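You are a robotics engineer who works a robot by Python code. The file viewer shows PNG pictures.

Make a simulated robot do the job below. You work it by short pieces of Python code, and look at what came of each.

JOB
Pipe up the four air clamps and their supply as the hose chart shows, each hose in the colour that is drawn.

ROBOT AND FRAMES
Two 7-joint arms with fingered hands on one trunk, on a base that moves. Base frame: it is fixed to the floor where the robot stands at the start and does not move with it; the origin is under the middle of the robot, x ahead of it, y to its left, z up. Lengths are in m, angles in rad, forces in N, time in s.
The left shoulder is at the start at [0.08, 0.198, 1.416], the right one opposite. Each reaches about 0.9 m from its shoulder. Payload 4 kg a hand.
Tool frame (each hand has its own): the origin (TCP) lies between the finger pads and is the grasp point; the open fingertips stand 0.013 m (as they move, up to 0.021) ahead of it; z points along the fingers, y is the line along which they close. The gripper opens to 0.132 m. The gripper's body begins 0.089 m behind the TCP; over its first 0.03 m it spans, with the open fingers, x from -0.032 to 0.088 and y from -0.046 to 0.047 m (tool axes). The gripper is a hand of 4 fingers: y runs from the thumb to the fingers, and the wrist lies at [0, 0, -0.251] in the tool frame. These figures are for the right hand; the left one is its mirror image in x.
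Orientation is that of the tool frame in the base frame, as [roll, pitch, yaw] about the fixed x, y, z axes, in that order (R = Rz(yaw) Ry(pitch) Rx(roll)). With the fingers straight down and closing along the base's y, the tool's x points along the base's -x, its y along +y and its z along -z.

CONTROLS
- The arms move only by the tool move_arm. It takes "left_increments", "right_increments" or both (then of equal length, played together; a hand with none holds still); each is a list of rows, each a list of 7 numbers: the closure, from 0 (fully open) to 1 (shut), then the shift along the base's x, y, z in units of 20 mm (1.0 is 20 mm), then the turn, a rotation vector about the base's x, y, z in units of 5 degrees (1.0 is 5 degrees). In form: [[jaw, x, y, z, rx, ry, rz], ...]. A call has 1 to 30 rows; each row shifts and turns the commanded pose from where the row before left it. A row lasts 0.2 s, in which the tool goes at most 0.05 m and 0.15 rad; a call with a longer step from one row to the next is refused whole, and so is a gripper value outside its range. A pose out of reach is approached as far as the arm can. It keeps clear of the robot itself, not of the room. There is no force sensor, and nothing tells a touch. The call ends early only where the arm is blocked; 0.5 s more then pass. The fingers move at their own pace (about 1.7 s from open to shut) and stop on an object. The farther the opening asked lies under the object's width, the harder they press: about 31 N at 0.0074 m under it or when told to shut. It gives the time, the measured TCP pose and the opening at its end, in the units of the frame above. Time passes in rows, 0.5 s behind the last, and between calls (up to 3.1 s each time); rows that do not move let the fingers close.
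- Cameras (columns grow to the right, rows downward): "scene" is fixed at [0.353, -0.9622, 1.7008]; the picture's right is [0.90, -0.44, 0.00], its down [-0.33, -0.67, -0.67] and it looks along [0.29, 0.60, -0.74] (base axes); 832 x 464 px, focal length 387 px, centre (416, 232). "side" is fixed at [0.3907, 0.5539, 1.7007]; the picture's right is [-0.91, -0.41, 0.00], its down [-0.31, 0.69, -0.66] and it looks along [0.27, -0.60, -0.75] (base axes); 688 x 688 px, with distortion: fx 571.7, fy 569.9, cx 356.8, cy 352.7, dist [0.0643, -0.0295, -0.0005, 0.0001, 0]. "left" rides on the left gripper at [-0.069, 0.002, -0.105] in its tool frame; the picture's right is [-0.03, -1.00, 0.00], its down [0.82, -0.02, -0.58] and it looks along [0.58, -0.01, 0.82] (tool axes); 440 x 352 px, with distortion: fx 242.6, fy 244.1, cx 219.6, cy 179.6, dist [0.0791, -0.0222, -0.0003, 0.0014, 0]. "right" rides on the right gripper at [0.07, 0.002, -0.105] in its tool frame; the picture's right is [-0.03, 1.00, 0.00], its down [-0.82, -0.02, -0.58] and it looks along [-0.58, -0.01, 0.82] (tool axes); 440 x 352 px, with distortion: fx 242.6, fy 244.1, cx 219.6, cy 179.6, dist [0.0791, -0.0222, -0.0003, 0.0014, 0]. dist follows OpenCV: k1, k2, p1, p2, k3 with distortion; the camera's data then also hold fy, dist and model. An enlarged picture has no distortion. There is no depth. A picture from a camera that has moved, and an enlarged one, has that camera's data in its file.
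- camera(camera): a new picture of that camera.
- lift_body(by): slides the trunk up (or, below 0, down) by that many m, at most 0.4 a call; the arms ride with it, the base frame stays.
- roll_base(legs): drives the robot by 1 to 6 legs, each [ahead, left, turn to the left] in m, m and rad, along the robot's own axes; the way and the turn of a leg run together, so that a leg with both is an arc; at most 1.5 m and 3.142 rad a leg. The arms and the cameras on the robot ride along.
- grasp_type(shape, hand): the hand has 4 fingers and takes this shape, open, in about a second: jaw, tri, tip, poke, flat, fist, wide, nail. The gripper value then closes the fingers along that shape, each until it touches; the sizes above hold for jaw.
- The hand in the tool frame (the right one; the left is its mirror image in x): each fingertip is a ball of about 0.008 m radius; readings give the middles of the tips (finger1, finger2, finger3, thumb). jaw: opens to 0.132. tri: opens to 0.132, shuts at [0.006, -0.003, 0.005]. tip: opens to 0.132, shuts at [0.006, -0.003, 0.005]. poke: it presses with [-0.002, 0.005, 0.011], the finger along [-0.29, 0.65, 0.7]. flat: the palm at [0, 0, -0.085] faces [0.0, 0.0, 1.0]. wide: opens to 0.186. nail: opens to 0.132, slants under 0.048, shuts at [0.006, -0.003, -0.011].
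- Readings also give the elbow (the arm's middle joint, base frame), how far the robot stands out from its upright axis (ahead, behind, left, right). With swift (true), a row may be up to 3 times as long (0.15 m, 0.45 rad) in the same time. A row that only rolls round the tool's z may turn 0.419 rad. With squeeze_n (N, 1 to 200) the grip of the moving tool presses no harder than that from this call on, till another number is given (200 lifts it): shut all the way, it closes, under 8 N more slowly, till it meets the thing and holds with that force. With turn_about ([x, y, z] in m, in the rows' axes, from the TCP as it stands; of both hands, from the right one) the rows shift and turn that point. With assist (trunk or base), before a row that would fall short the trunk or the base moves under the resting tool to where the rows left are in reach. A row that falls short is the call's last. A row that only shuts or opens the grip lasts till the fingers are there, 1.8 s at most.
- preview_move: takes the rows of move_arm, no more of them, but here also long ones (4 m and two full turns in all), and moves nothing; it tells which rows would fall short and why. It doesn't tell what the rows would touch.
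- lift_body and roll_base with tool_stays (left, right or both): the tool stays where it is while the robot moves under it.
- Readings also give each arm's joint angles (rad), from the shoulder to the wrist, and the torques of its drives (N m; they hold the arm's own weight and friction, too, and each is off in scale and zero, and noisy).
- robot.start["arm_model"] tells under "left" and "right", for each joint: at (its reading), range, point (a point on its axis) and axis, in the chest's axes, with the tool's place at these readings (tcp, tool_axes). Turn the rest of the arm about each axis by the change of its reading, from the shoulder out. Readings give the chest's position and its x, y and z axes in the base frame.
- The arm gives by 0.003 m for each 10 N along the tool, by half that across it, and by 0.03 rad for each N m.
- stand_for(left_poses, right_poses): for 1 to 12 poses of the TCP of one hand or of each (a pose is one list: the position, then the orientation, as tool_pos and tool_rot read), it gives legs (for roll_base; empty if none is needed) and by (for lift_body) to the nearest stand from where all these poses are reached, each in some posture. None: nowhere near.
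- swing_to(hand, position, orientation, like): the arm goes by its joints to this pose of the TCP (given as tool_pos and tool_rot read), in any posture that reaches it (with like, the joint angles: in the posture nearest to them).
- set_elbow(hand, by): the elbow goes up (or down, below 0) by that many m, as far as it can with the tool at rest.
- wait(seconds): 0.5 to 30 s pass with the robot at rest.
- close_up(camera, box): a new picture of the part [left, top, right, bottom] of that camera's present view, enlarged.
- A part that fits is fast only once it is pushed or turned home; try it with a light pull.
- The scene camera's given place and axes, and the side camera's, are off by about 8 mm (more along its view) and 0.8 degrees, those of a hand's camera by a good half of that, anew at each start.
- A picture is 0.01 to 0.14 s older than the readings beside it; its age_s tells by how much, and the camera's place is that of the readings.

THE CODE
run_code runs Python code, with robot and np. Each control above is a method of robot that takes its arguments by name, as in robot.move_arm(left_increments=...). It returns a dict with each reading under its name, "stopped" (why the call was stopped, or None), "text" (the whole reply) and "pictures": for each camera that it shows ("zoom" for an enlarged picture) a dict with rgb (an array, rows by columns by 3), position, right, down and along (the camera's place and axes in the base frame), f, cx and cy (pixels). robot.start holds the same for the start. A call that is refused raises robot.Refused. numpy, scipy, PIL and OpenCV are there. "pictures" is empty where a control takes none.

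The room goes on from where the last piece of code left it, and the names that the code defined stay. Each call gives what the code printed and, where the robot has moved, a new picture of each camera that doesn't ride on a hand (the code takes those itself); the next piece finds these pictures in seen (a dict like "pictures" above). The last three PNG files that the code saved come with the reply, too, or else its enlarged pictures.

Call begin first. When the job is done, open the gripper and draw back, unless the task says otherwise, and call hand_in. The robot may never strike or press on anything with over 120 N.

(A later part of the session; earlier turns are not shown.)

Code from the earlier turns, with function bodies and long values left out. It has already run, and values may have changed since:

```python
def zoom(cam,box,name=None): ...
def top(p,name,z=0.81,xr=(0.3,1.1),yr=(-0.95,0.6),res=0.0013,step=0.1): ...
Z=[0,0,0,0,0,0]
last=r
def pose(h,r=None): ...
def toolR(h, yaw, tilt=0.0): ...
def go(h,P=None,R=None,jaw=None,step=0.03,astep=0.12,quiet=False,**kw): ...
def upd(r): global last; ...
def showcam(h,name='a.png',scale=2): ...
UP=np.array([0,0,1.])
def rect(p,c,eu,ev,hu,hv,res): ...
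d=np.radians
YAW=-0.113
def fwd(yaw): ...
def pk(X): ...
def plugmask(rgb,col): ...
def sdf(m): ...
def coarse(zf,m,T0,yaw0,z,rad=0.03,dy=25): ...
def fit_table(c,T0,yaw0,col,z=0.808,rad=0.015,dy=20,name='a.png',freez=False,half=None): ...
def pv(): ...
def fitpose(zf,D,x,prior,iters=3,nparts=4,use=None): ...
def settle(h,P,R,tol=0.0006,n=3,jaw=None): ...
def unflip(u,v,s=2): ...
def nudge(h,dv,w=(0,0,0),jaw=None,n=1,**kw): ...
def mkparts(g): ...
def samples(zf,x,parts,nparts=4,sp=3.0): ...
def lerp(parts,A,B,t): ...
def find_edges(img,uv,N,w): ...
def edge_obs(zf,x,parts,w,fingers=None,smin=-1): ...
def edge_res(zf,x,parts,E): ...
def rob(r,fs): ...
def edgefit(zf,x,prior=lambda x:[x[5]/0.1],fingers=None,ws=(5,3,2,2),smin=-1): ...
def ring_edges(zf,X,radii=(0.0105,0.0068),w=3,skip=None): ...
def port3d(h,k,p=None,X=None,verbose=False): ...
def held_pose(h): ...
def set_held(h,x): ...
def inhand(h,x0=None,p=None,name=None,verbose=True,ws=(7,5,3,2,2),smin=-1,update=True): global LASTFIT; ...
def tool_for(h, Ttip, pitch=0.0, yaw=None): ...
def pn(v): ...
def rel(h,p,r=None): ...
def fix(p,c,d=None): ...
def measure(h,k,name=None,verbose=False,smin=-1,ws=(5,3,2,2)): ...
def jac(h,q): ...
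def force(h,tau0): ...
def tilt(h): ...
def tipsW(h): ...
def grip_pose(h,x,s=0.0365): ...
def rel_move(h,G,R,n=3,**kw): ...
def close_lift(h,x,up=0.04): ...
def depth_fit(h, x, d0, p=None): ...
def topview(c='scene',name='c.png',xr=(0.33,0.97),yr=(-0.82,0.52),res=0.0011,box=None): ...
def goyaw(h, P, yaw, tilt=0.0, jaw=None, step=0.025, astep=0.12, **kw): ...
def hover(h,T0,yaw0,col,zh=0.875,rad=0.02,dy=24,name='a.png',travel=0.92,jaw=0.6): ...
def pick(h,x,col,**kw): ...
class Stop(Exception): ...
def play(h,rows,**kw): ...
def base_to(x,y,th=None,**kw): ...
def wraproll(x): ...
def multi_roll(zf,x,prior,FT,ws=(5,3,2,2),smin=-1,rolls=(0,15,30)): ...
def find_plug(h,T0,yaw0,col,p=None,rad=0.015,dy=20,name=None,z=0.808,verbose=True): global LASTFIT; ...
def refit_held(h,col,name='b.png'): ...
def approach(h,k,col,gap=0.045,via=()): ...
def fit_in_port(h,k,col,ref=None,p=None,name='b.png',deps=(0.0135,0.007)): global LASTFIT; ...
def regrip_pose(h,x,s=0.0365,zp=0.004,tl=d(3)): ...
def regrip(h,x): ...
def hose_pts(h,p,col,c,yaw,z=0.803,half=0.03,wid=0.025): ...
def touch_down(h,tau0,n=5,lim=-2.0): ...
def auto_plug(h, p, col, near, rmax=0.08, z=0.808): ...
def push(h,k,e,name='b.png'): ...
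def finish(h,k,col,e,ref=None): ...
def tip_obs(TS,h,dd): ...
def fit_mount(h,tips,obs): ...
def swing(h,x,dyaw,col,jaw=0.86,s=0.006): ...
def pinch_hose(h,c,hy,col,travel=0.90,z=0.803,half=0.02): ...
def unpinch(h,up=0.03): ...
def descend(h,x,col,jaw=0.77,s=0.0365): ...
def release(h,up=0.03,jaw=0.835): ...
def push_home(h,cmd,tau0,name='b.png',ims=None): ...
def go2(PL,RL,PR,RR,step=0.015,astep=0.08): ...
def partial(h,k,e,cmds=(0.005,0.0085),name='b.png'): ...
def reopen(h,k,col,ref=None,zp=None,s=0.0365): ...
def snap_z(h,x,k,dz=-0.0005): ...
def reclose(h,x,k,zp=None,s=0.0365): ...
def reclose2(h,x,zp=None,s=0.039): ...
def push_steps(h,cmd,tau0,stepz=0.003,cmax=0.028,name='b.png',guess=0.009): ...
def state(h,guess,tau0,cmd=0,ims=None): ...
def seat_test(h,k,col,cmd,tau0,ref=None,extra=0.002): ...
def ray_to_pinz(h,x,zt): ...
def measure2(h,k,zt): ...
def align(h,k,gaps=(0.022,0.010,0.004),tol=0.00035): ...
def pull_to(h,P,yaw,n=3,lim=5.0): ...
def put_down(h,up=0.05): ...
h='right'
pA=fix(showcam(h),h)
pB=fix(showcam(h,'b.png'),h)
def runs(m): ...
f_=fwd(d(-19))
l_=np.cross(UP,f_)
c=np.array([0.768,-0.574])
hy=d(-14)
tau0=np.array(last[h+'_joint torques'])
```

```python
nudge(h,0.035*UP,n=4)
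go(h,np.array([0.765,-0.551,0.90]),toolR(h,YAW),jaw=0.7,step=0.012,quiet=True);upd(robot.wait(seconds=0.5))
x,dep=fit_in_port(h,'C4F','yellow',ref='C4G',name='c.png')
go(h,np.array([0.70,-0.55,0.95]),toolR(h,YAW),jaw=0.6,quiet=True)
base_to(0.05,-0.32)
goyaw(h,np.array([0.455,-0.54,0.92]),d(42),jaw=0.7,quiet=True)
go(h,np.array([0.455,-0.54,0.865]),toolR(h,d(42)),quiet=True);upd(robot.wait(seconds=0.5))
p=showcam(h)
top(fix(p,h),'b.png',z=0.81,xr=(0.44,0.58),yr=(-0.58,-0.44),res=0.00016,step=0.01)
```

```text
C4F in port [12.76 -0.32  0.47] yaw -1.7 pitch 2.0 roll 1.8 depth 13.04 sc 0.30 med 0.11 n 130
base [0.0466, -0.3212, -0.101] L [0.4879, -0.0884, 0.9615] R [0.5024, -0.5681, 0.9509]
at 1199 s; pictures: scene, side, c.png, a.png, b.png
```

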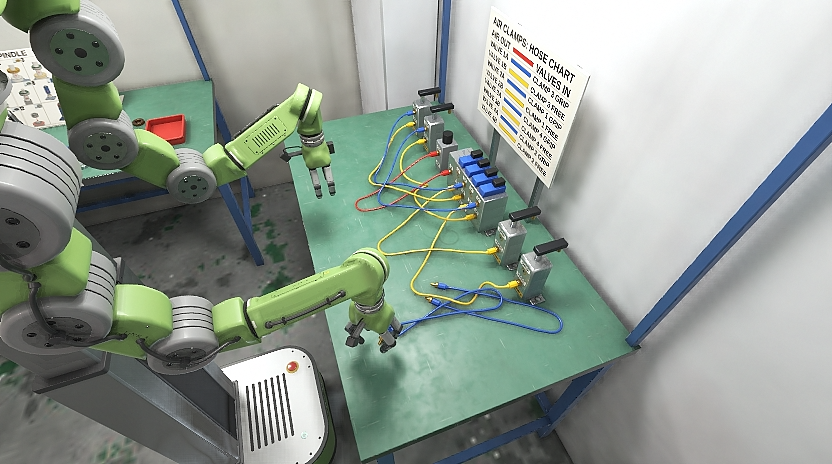

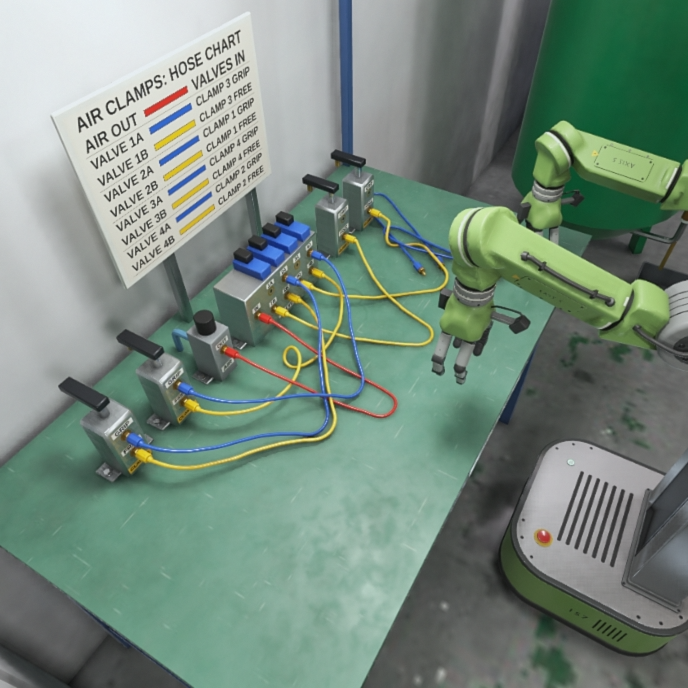

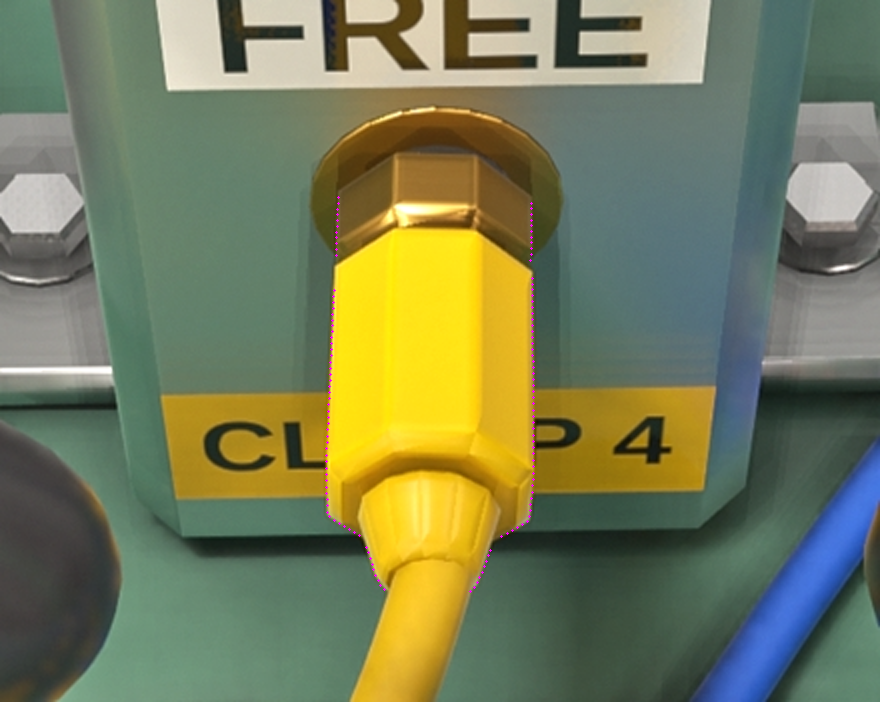

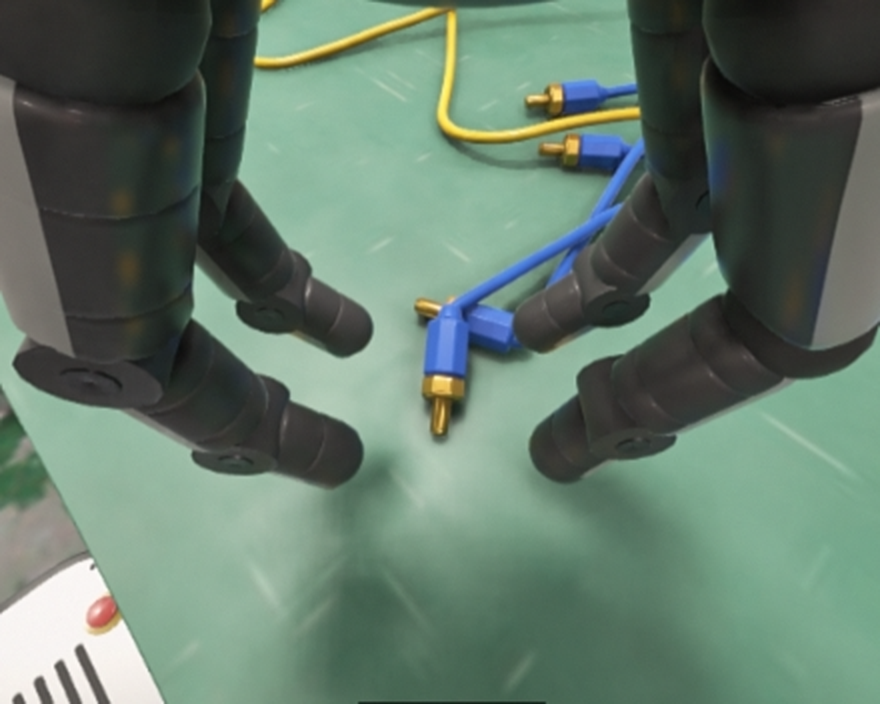

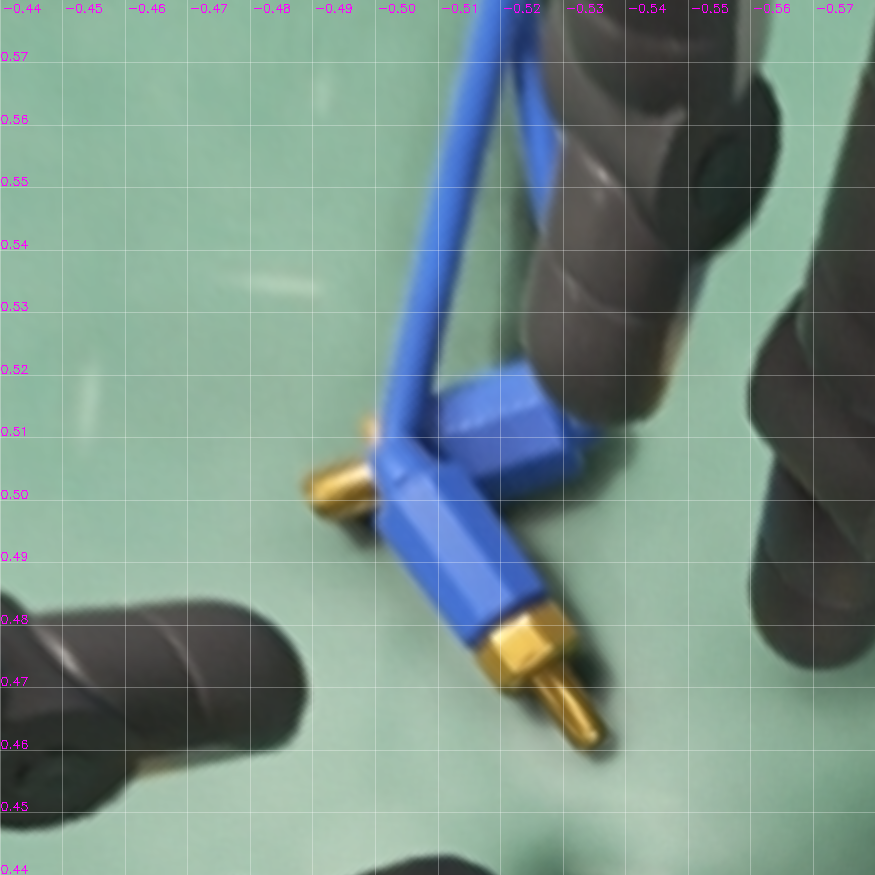

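```python
hy=d(38);pin=np.array([0.4812,-0.5205]);G=pin-0.018*fwd(hy)[:2]
go(h,np.r_[G,0.84],toolR(h,hy),jaw=0.83,step=0.012,quiet=True);upd(robot.wait(seconds=0.5));tau0=np.array(last[h+'_joint torques'])
rel_move(h,np.r_[G,0.817],toolR(h,hy),n=5);upd(robot.wait(seconds=0.5));print(force(h,tau0),pose(h)[0]);showcam(h,'b.png')
play(h,[[0.87]+Z]*2+[[0.92]+Z]*2+[[1.0]+Z]*3);print(last['right_fingertips'])
nudge(h,0.012*UP,n=3);nudge(h,0.018*UP,n=3);upd(robot.wait(seconds=0.5));showcam(h)
```

```text
[ 0.0134  0.0101 -0.0138] [ 0.4641 -0.5308  0.818 ]
[[0.0187, 0.0027, -0.0003], [-0.0183, 0.0127, 0.003], [-0.0186, -0.0104, 0.0023], [0.0192, -0.007, 0.0014]]
at 1217 s; pictures: scene, side, b.png, a.png
```

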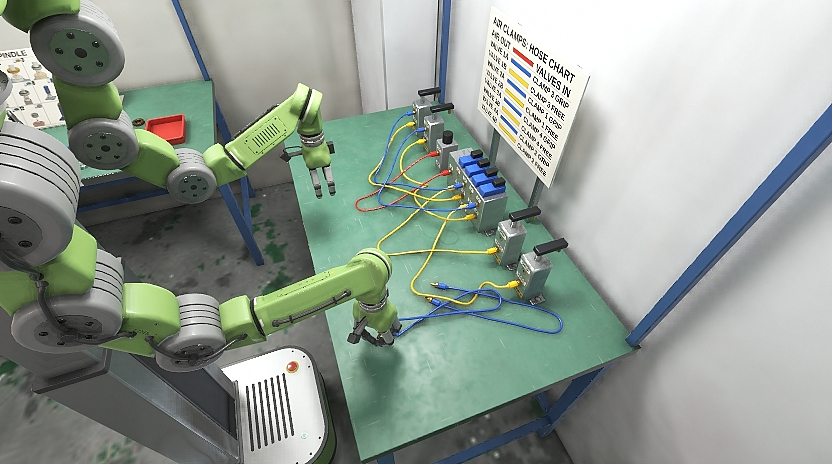

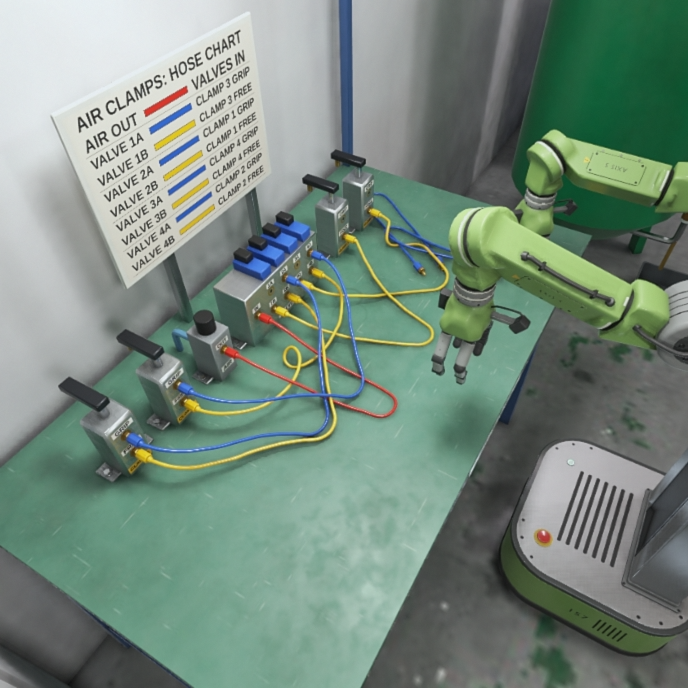

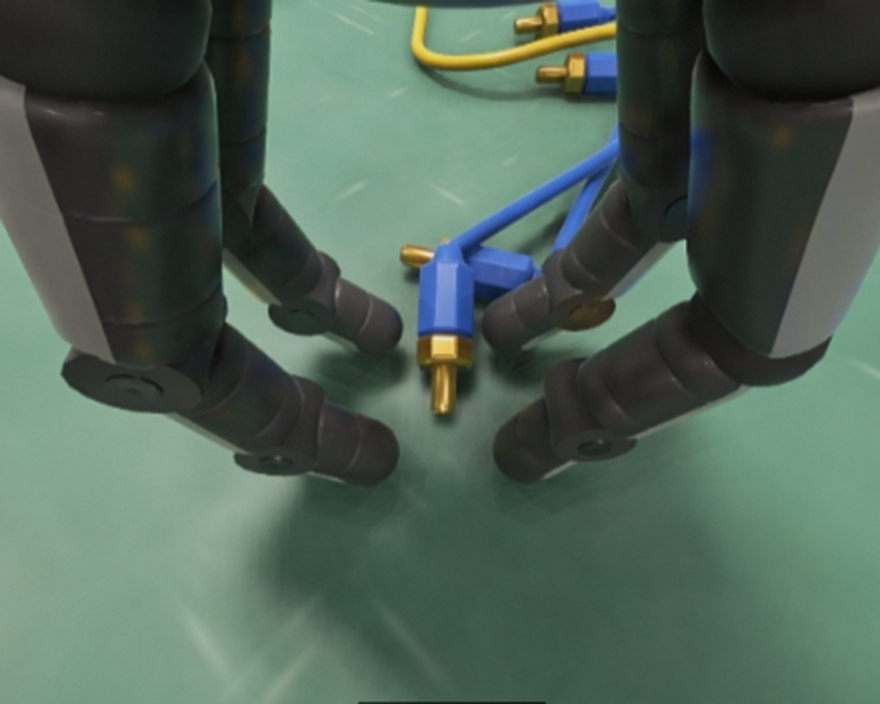

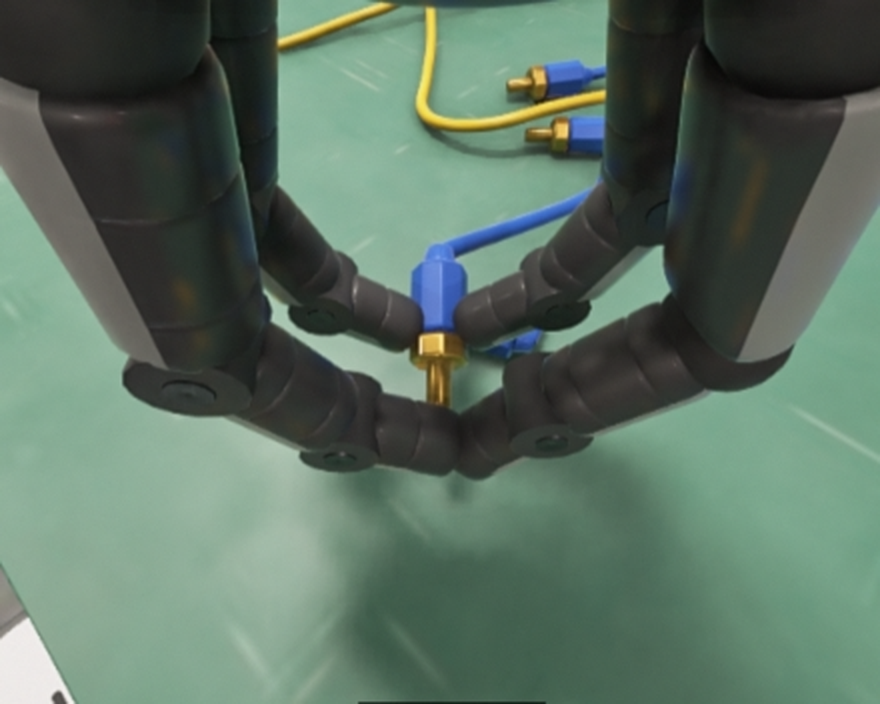

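```python
goyaw(h,np.array([0.455,-0.61,0.845]),d(20),step=0.01,astep=0.05,quiet=True)
goyaw(h,np.array([0.47,-0.68,0.845]),d(20),step=0.01,astep=0.05,quiet=True)
go(h,np.r_[pose(h)[0][:2],0.8175],None,step=0.008,quiet=True)
play(h,[[0.93]+Z]*2+[[0.88]+Z]*2+[[0.78]+Z]*2);nudge(h,0.06*UP,n=5)
goyaw(h,np.array([0.515,-0.545,0.90]),d(105),jaw=0.6,quiet=True)
x=hover(h,(0.501,-0.488),d(106),'blue',travel=0.90)
topview('side','c.png',(0.40,0.95),(-0.80,-0.33),0.0006,(360,170,600,320))
```

```text
right at [ 0.5178 -0.5474  0.9015] err [ 0.2618 -1.7243  1.5   ] rot err [0.1709 0.4422 0.0894] q [-0.044, -0.099, 0.648, 1.18, 2.396, 2.15, -1.08]
plug tip [ 0.4997 -0.4883  0.8068] ypr [108.1  -1.5  45. ] med 0.11 n 203
at 1237 s; pictures: scene, side, a.png, b.png, c.png
```

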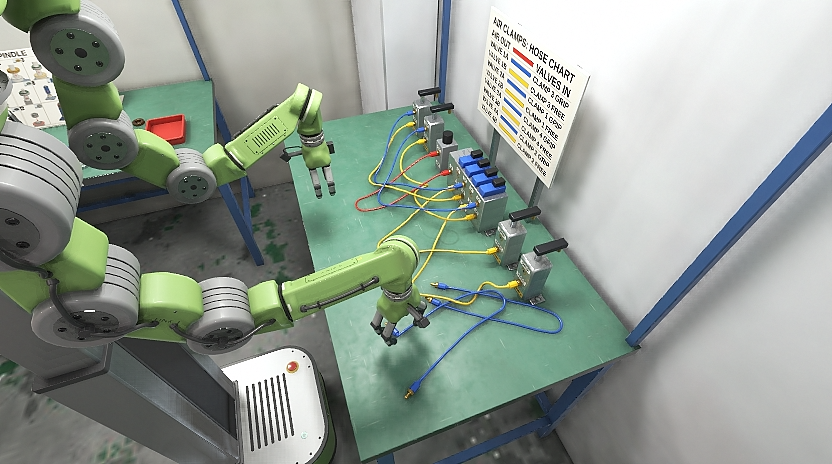

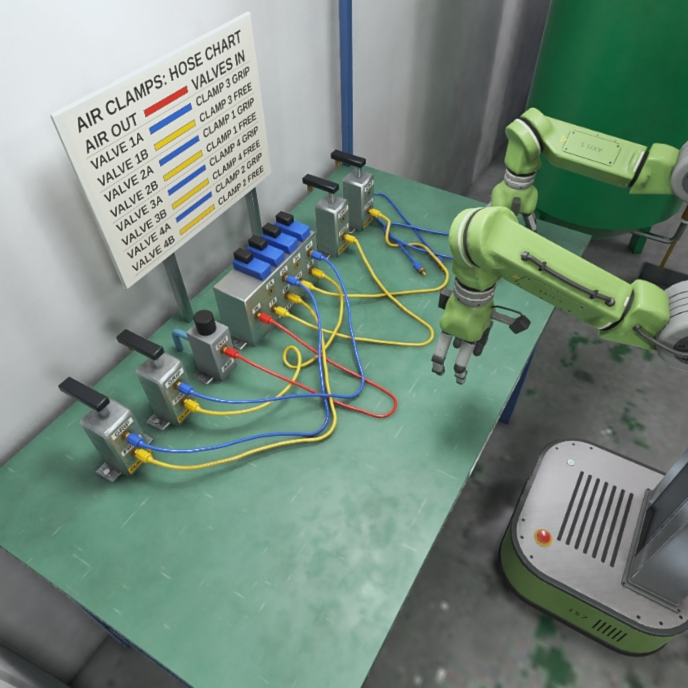

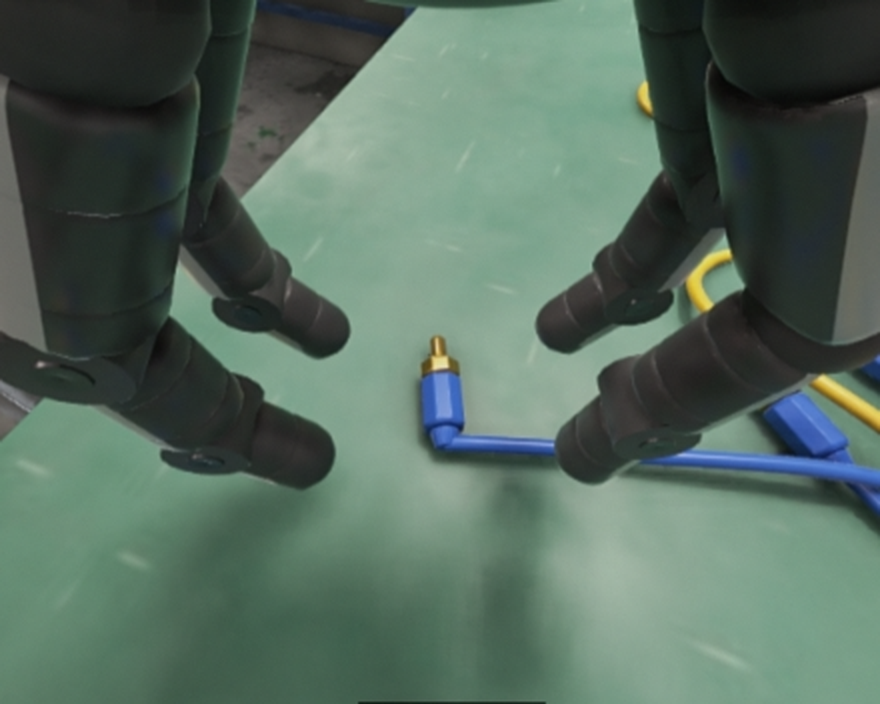

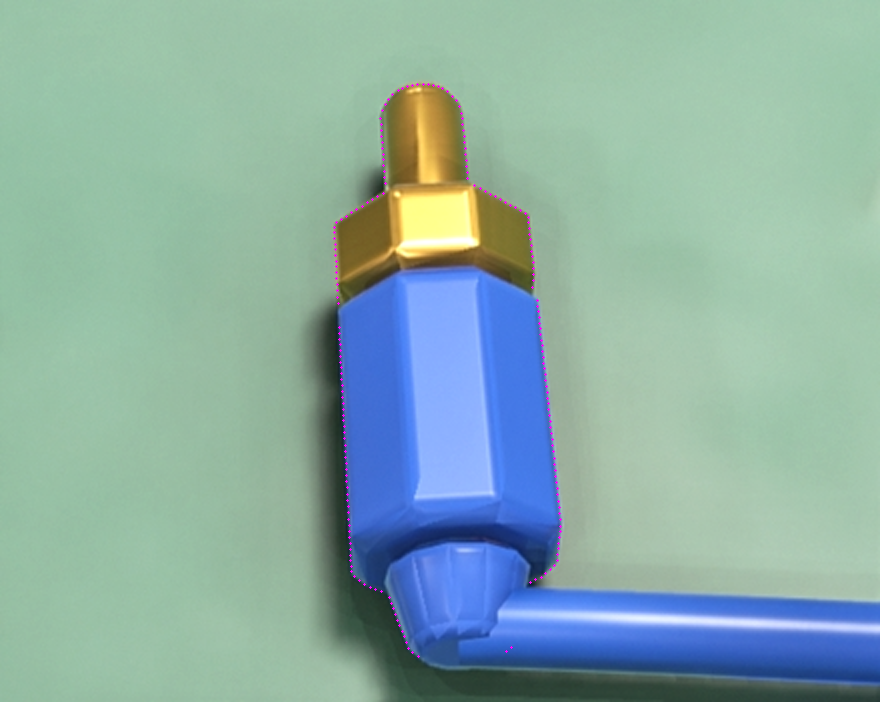

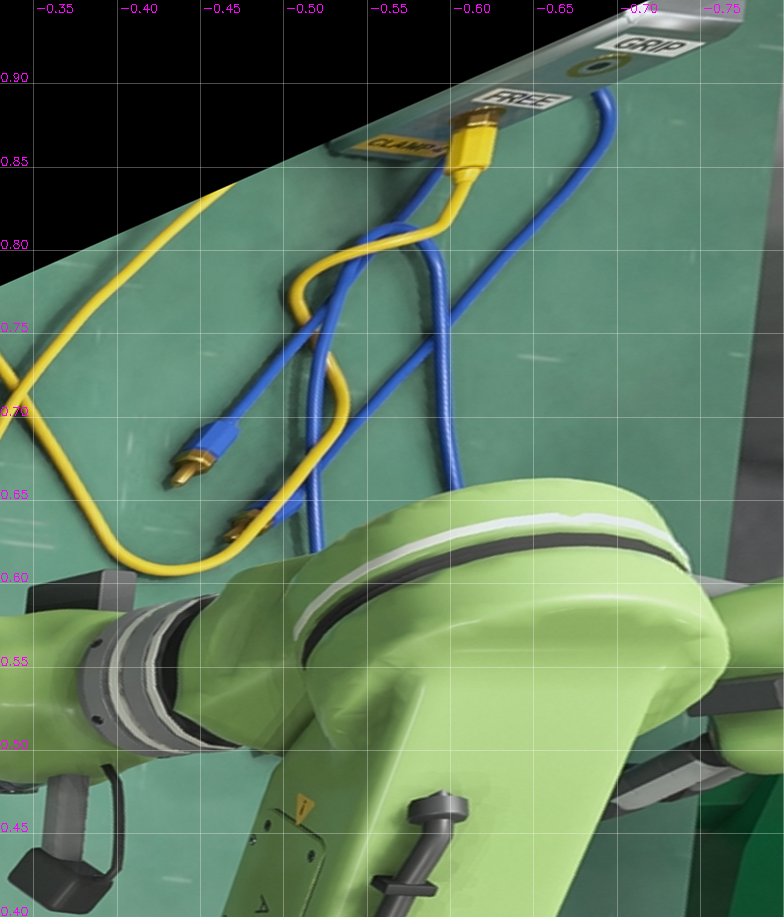

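```python
x=pick(h,x,'blue',s=0.0335);showcam(h,'c.png')
goyaw(h,np.array([0.51,-0.50,0.855]),d(130),step=0.008,astep=0.05,quiet=True)
TAU=[np.array(last['right_joint torques'])]
pull_to(h,(0.50,-0.38,0.86),d(110),n=3)
base_to(0.05,-0.10,tool_stays='right')
TAU=[np.array(last['right_joint torques'])]
pull_to(h,(0.49,-0.26,0.865),d(95),n=3)
topview('scene','a.png',(0.33,0.95),(-0.80,-0.15),0.0007,(350,215,600,430))
```

```text
plug tip [ 0.5006 -0.4879  0.8074] ypr [108.1  -1.1  -0.1] med 0.09 n 191
touch [ 0.5 -0.2 -1.4] [ 0.5158 -0.5348  0.8146]
plug ypr [108.   -1.1   0.3] in tool tip [-51.3   0.1   7.5] pinch s 33.3 y 0.3 z 6.9 relpitch -1.0 med 0.08 n 200
tips [[0.0183, 0.0019, -0.0001], [-0.0175, 0.012, 0.0035], [-0.0184, -0.0131, 0.0027], [0.0175, -0.0079, 0.0027]]
plug ypr [107.1  -1.6  -0.1] in tool tip [-51.6  -1.1   6.6] pinch s 33.6 y -0.4 z 5.7 relpitch -1.5 med 0.10 n 130
[ 0.507 -0.46   0.857] F [ 0.2  0.1 -0.4]
[ 0.503 -0.419  0.859] F [ 0.5  0.5 -0.2]
[ 0.499 -0.381  0.861] F [ 0.7  0.5 -0.4]
base [0.0525, -0.0952, -0.096] L [0.4911, 0.1351, 0.9596] R [0.5008, -0.3792, 0.86]
[ 0.496 -0.34   0.864] F [-0.7 -0.   0.8]
[ 0.494 -0.298  0.864] F [-0.7 -0.  -0.7]
[ 0.489 -0.261  0.865] F [-0.2  0.1 -0.8]
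at 1270 s; pictures: scene, side, b.png, c.png, a.png
```

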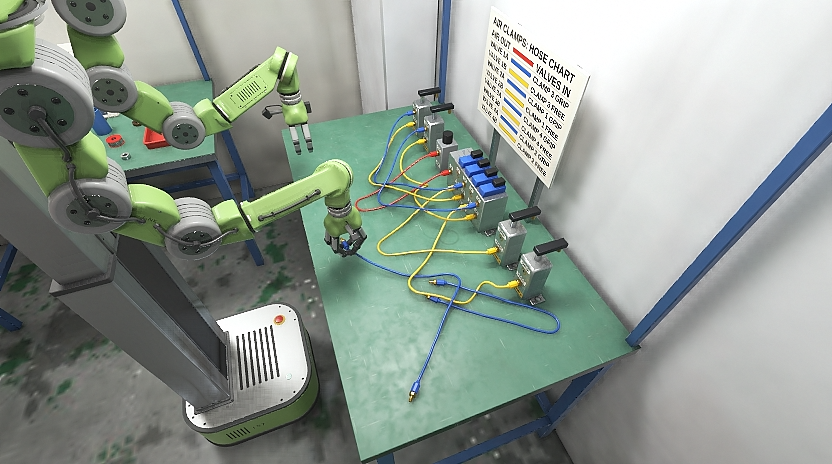

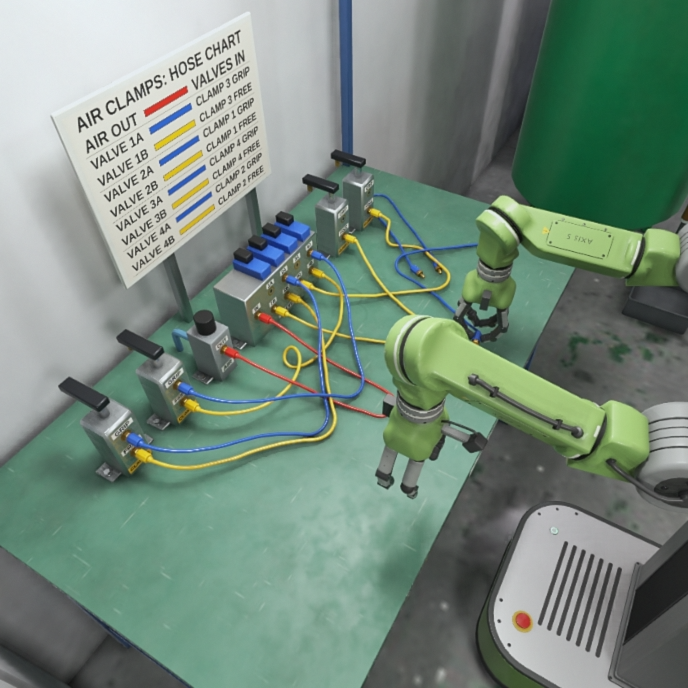

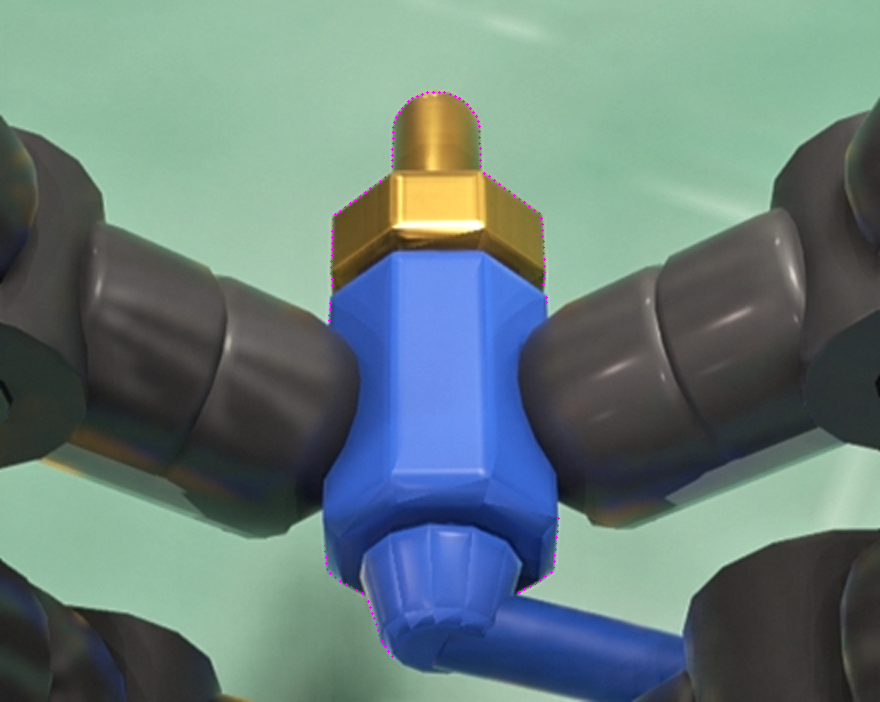

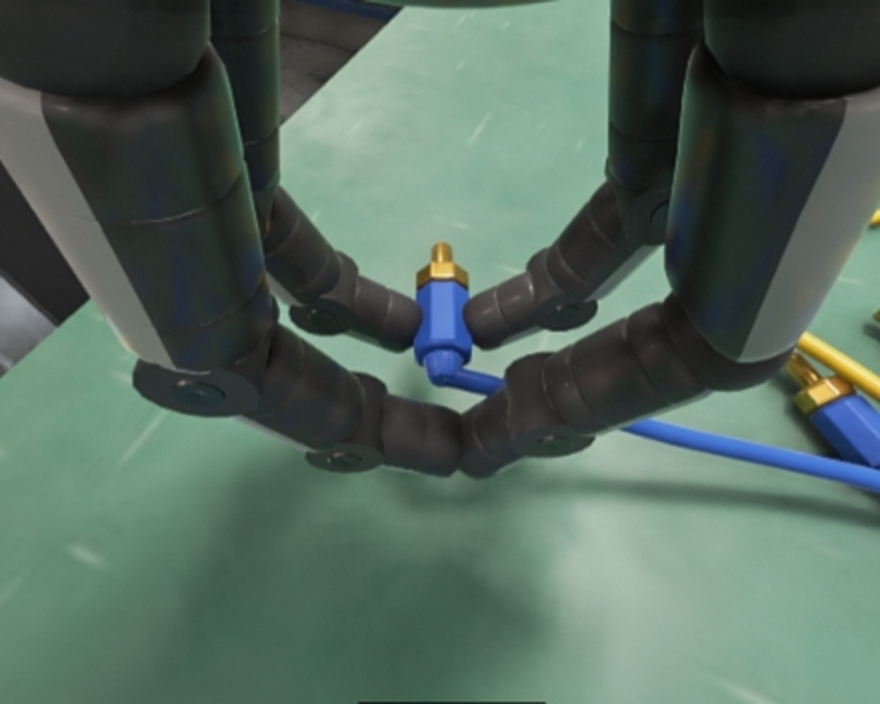

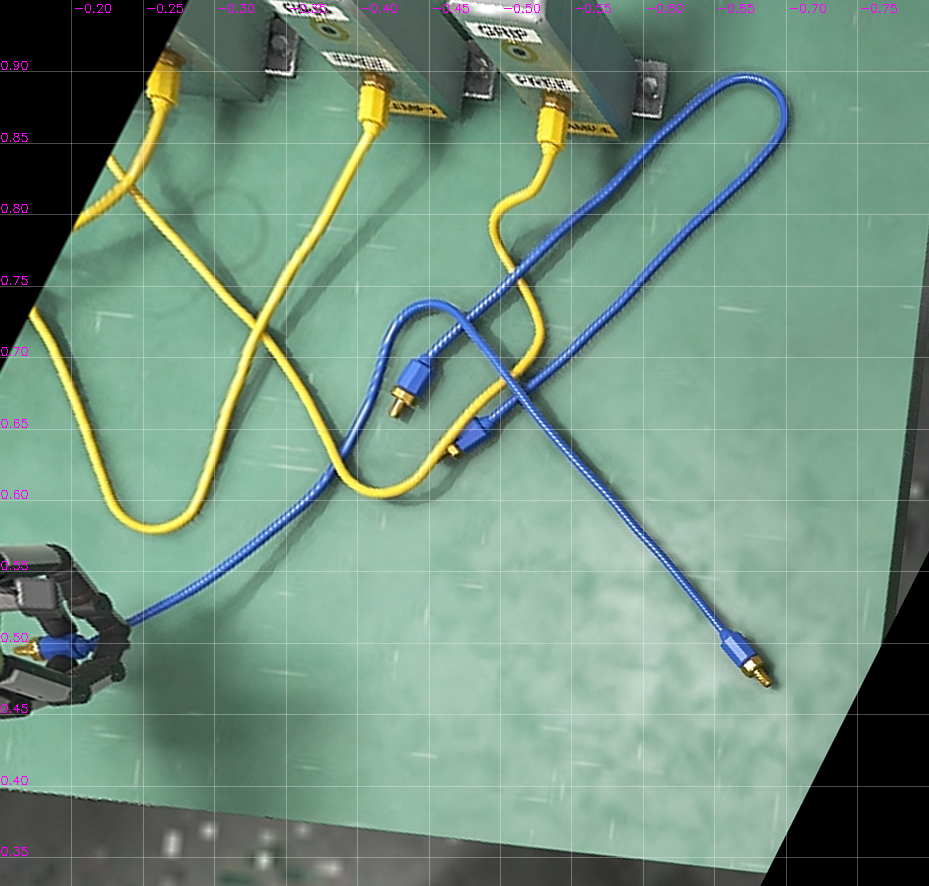

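```python
base_to(0.08,0.10,tool_stays='right')
TAU=[np.array(last['right_joint torques'])]
pull_to(h,(0.49,-0.10,0.865),d(85),n=3)
pull_to(h,(0.50,0.05,0.865),d(75),n=3)
topview('scene','a.png',(0.33,0.95),(-0.80,-0.15),0.0007,(350,215,600,430));showcam(h,'b.png')
```

```text
base [0.0829, 0.1021, -0.099] L [0.5197, 0.3309, 0.961] R [0.4885, -0.2606, 0.8646]
[ 0.491 -0.208  0.866] F [-0.3 -0.   0.3]
[ 0.488 -0.153  0.866] F [-0.7  0.1 -0.3]
[ 0.491 -0.1    0.864] F [ 0.   0.2 -1.2]
[ 0.493 -0.051  0.865] F [-0.7  0.5  0.4]
[0.5   0.    0.865] F [-0.5  0.7  0.7]
[0.498 0.051 0.863] F [-0.2  0.4  1.2]
at 1291 s; pictures: scene, side, a.png, b.png
```

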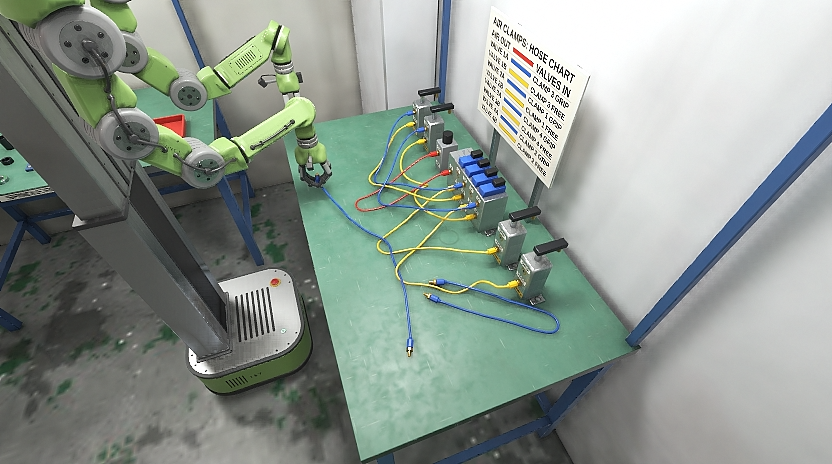

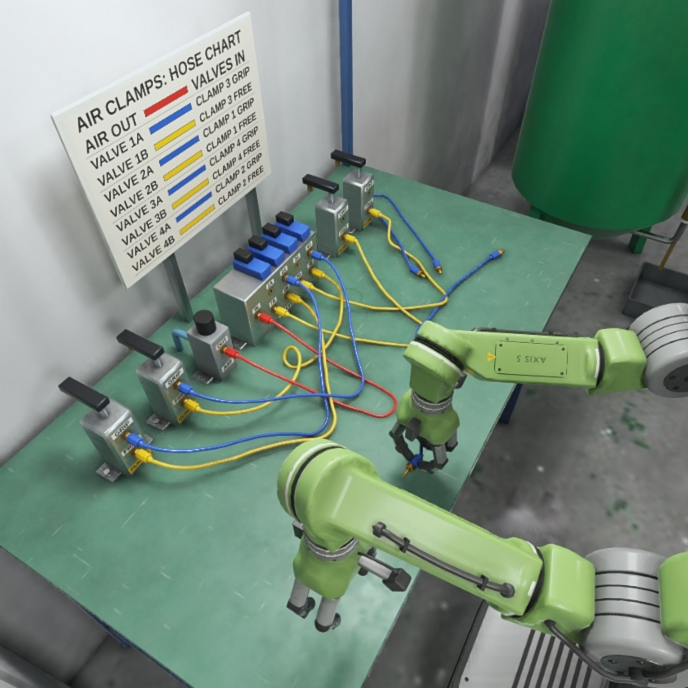

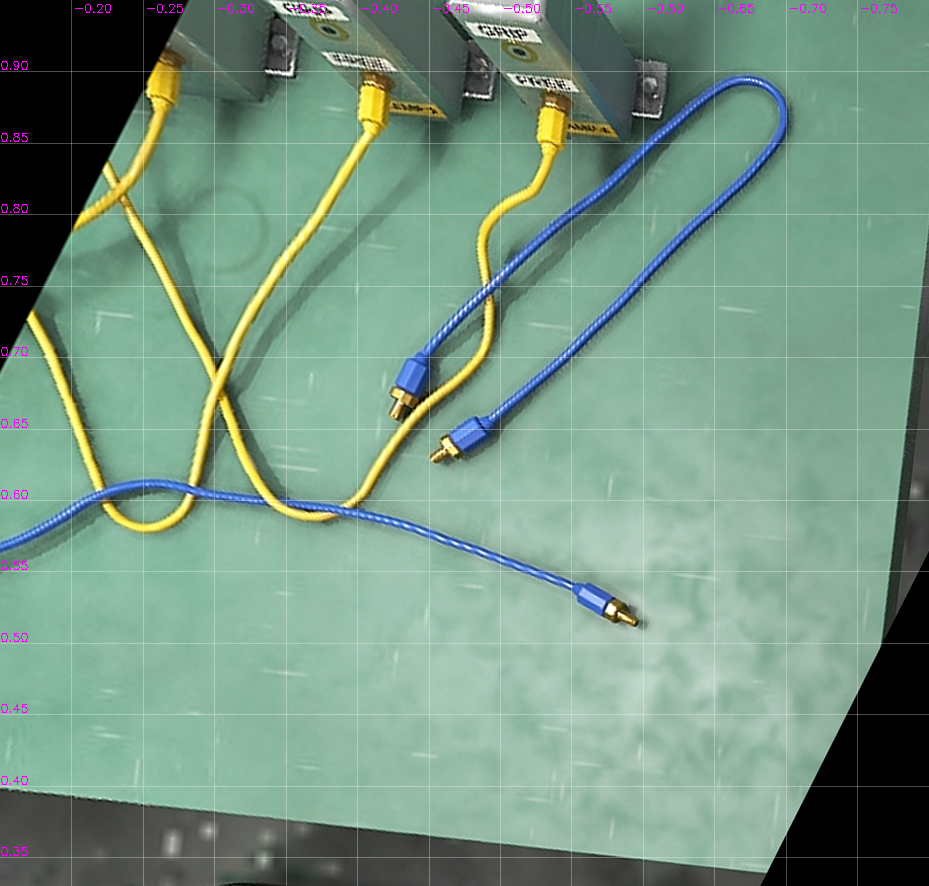

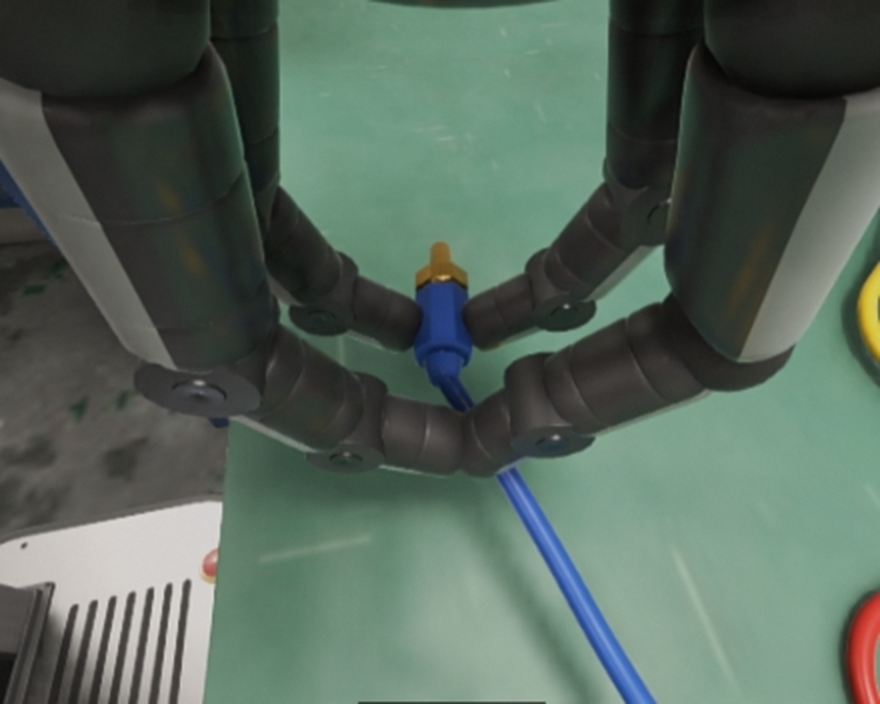

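```python
go('left',np.array([0.60,0.52,0.96]),toolR('left',d(10)),quiet=True)
TAU=[np.array(last['right_joint torques'])]
pull_to(h,(0.51,0.20,0.865),d(85),n=4)
x=put_down('right');x=find_plug('right',x[:2],x[3],'blue',rad=0.02,dy=24,name='b.png');showcam('right','c.png')
xP1=x.copy()
go('right',np.r_[pose('right')[0][:2],0.93],None,jaw=0.6,quiet=True)
goyaw('right',np.array([0.54,-0.10,0.94]),d(20))
topview('scene','a.png',(0.33,0.95),(-0.80,-0.15),0.0007,(350,215,600,430))
```

```text
[0.5   0.088 0.864] F [ 0.8  1.  -0.4]
[0.506 0.126 0.865] F [0.6 0.5 0.8]
[0.507 0.161 0.865] F [0.7 0.7 1. ]
[0.51  0.202 0.865] F [0.7 1.2 1.4]
F [-0.3089  0.5008 -2.4307]
plug tip [0.5233 0.2303 0.8082] ypr [100.   -1.3  11.5] med 0.24 n 197
right at [ 0.5406 -0.1015  0.9391] err [ 0.6 -1.5 -0.9] rot err [0.0857 0.0314 0.3167] q [-0.106, -0.105, 0.607, 1.365, 2.251, 2.374, 0.335]
at 1316 s; pictures: scene, side, b.png, c.png, a.png
```

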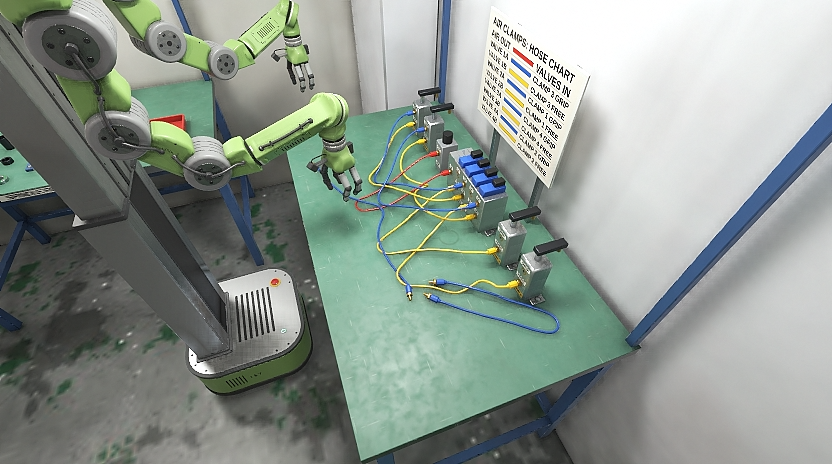

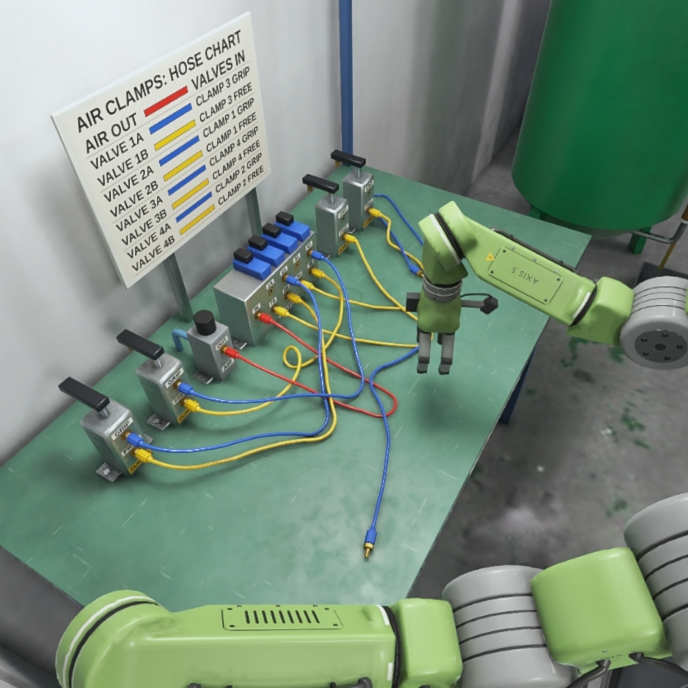

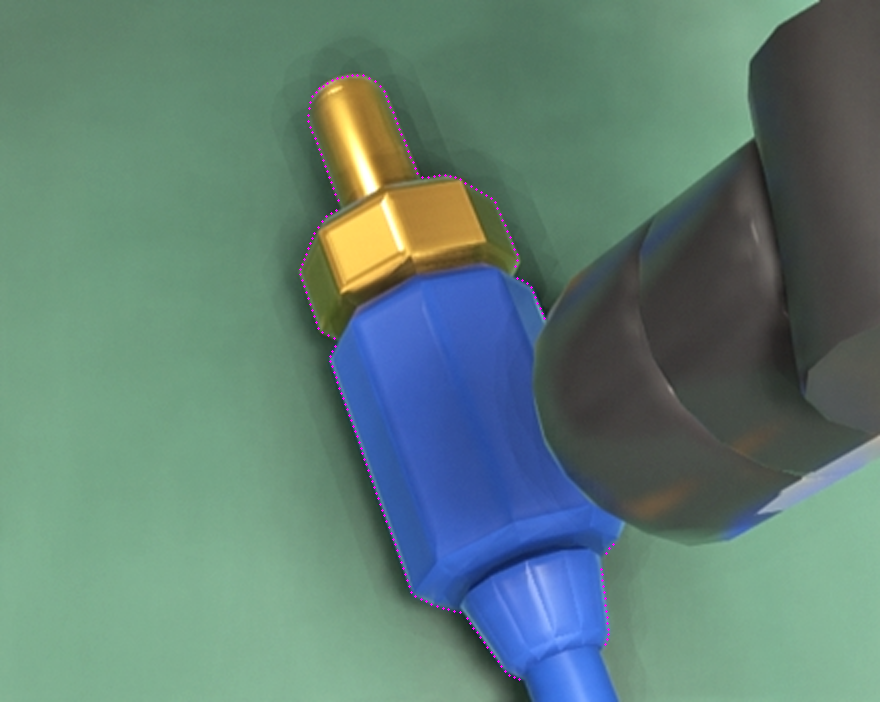

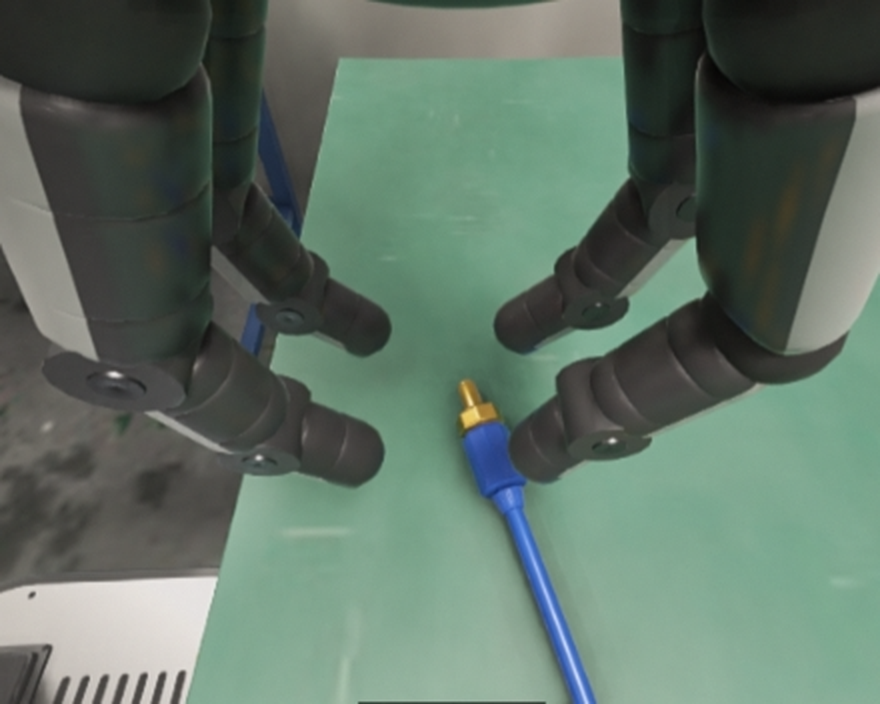

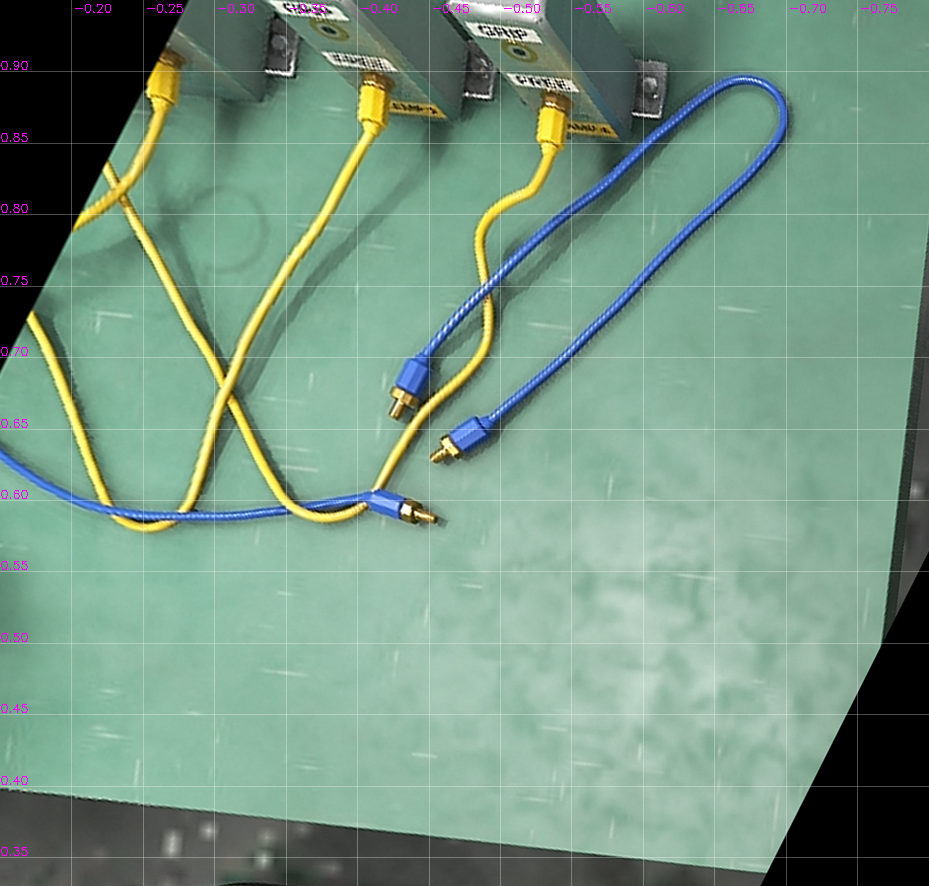

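```python
go('left',np.array([0.57,0.40,0.95]),toolR('left',d(40)),quiet=True)
base_to(0.08,-0.06)
h='left'
x=hover(h,xP1[:2],xP1[3],'blue',travel=0.93,name='c.png')
assert LASTFIT['med']<0.3
x=pick(h,x,'blue')
TAU=[np.array(last['left_joint torques'])]
pull_to(h,(0.46,0.32,0.86),d(112),n=3)
topview('side','a.png',(0.33,0.95),(-0.55,0.40),0.001,None)
```

```text
base [0.074, -0.0637, -0.1] L [0.5683, 0.2429, 0.9488] R [0.5382, -0.2584, 0.9389]
left at [0.5332 0.1664 0.9337] err [-0.4865 -4.8251  3.7   ] rot err [0.4514 0.406  0.1983] q [0.206, -0.066, 0.29, 1.716, 2.124, 2.532, 2.199]
plug tip [0.5209 0.2313 0.8058] ypr [100.1  -0.7  13.7] med 0.21 n 208
plug tip [0.5216 0.2319 0.8057] ypr [100.2  -0.6  13.6] med 0.17 n 197
touch [ 0.  -1.  -1.5] [0.5306 0.1782 0.8148]
plug ypr [100.4  -0.6  12.9] in tool tip [54.3 -0.2  7.9] pinch s 36.3 y -0.1 z 7.7 relpitch -0.3 med 0.14 n 210
tips [[-0.0179, 0.006, 0.0021], [0.0181, 0.0125, 0.0039], [0.018, -0.0128, 0.0036], [-0.0188, -0.0096, 0.0028]]
plug ypr [99.6 -0.1  1.3] in tool tip [55.   0.1  7. ] pinch s 37.0 y -0.4 z 7.1 relpitch 0.2 med 0.30 n 139
[0.508 0.225 0.856] F [-0.2  1.3 -0.7]
[0.483 0.274 0.858] F [-0.6  0.3 -0.2]
[0.459 0.32  0.861] F [-0.8  0.2  0.1]
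at 1341 s; pictures: scene, side, c.png, b.png, a.png
```

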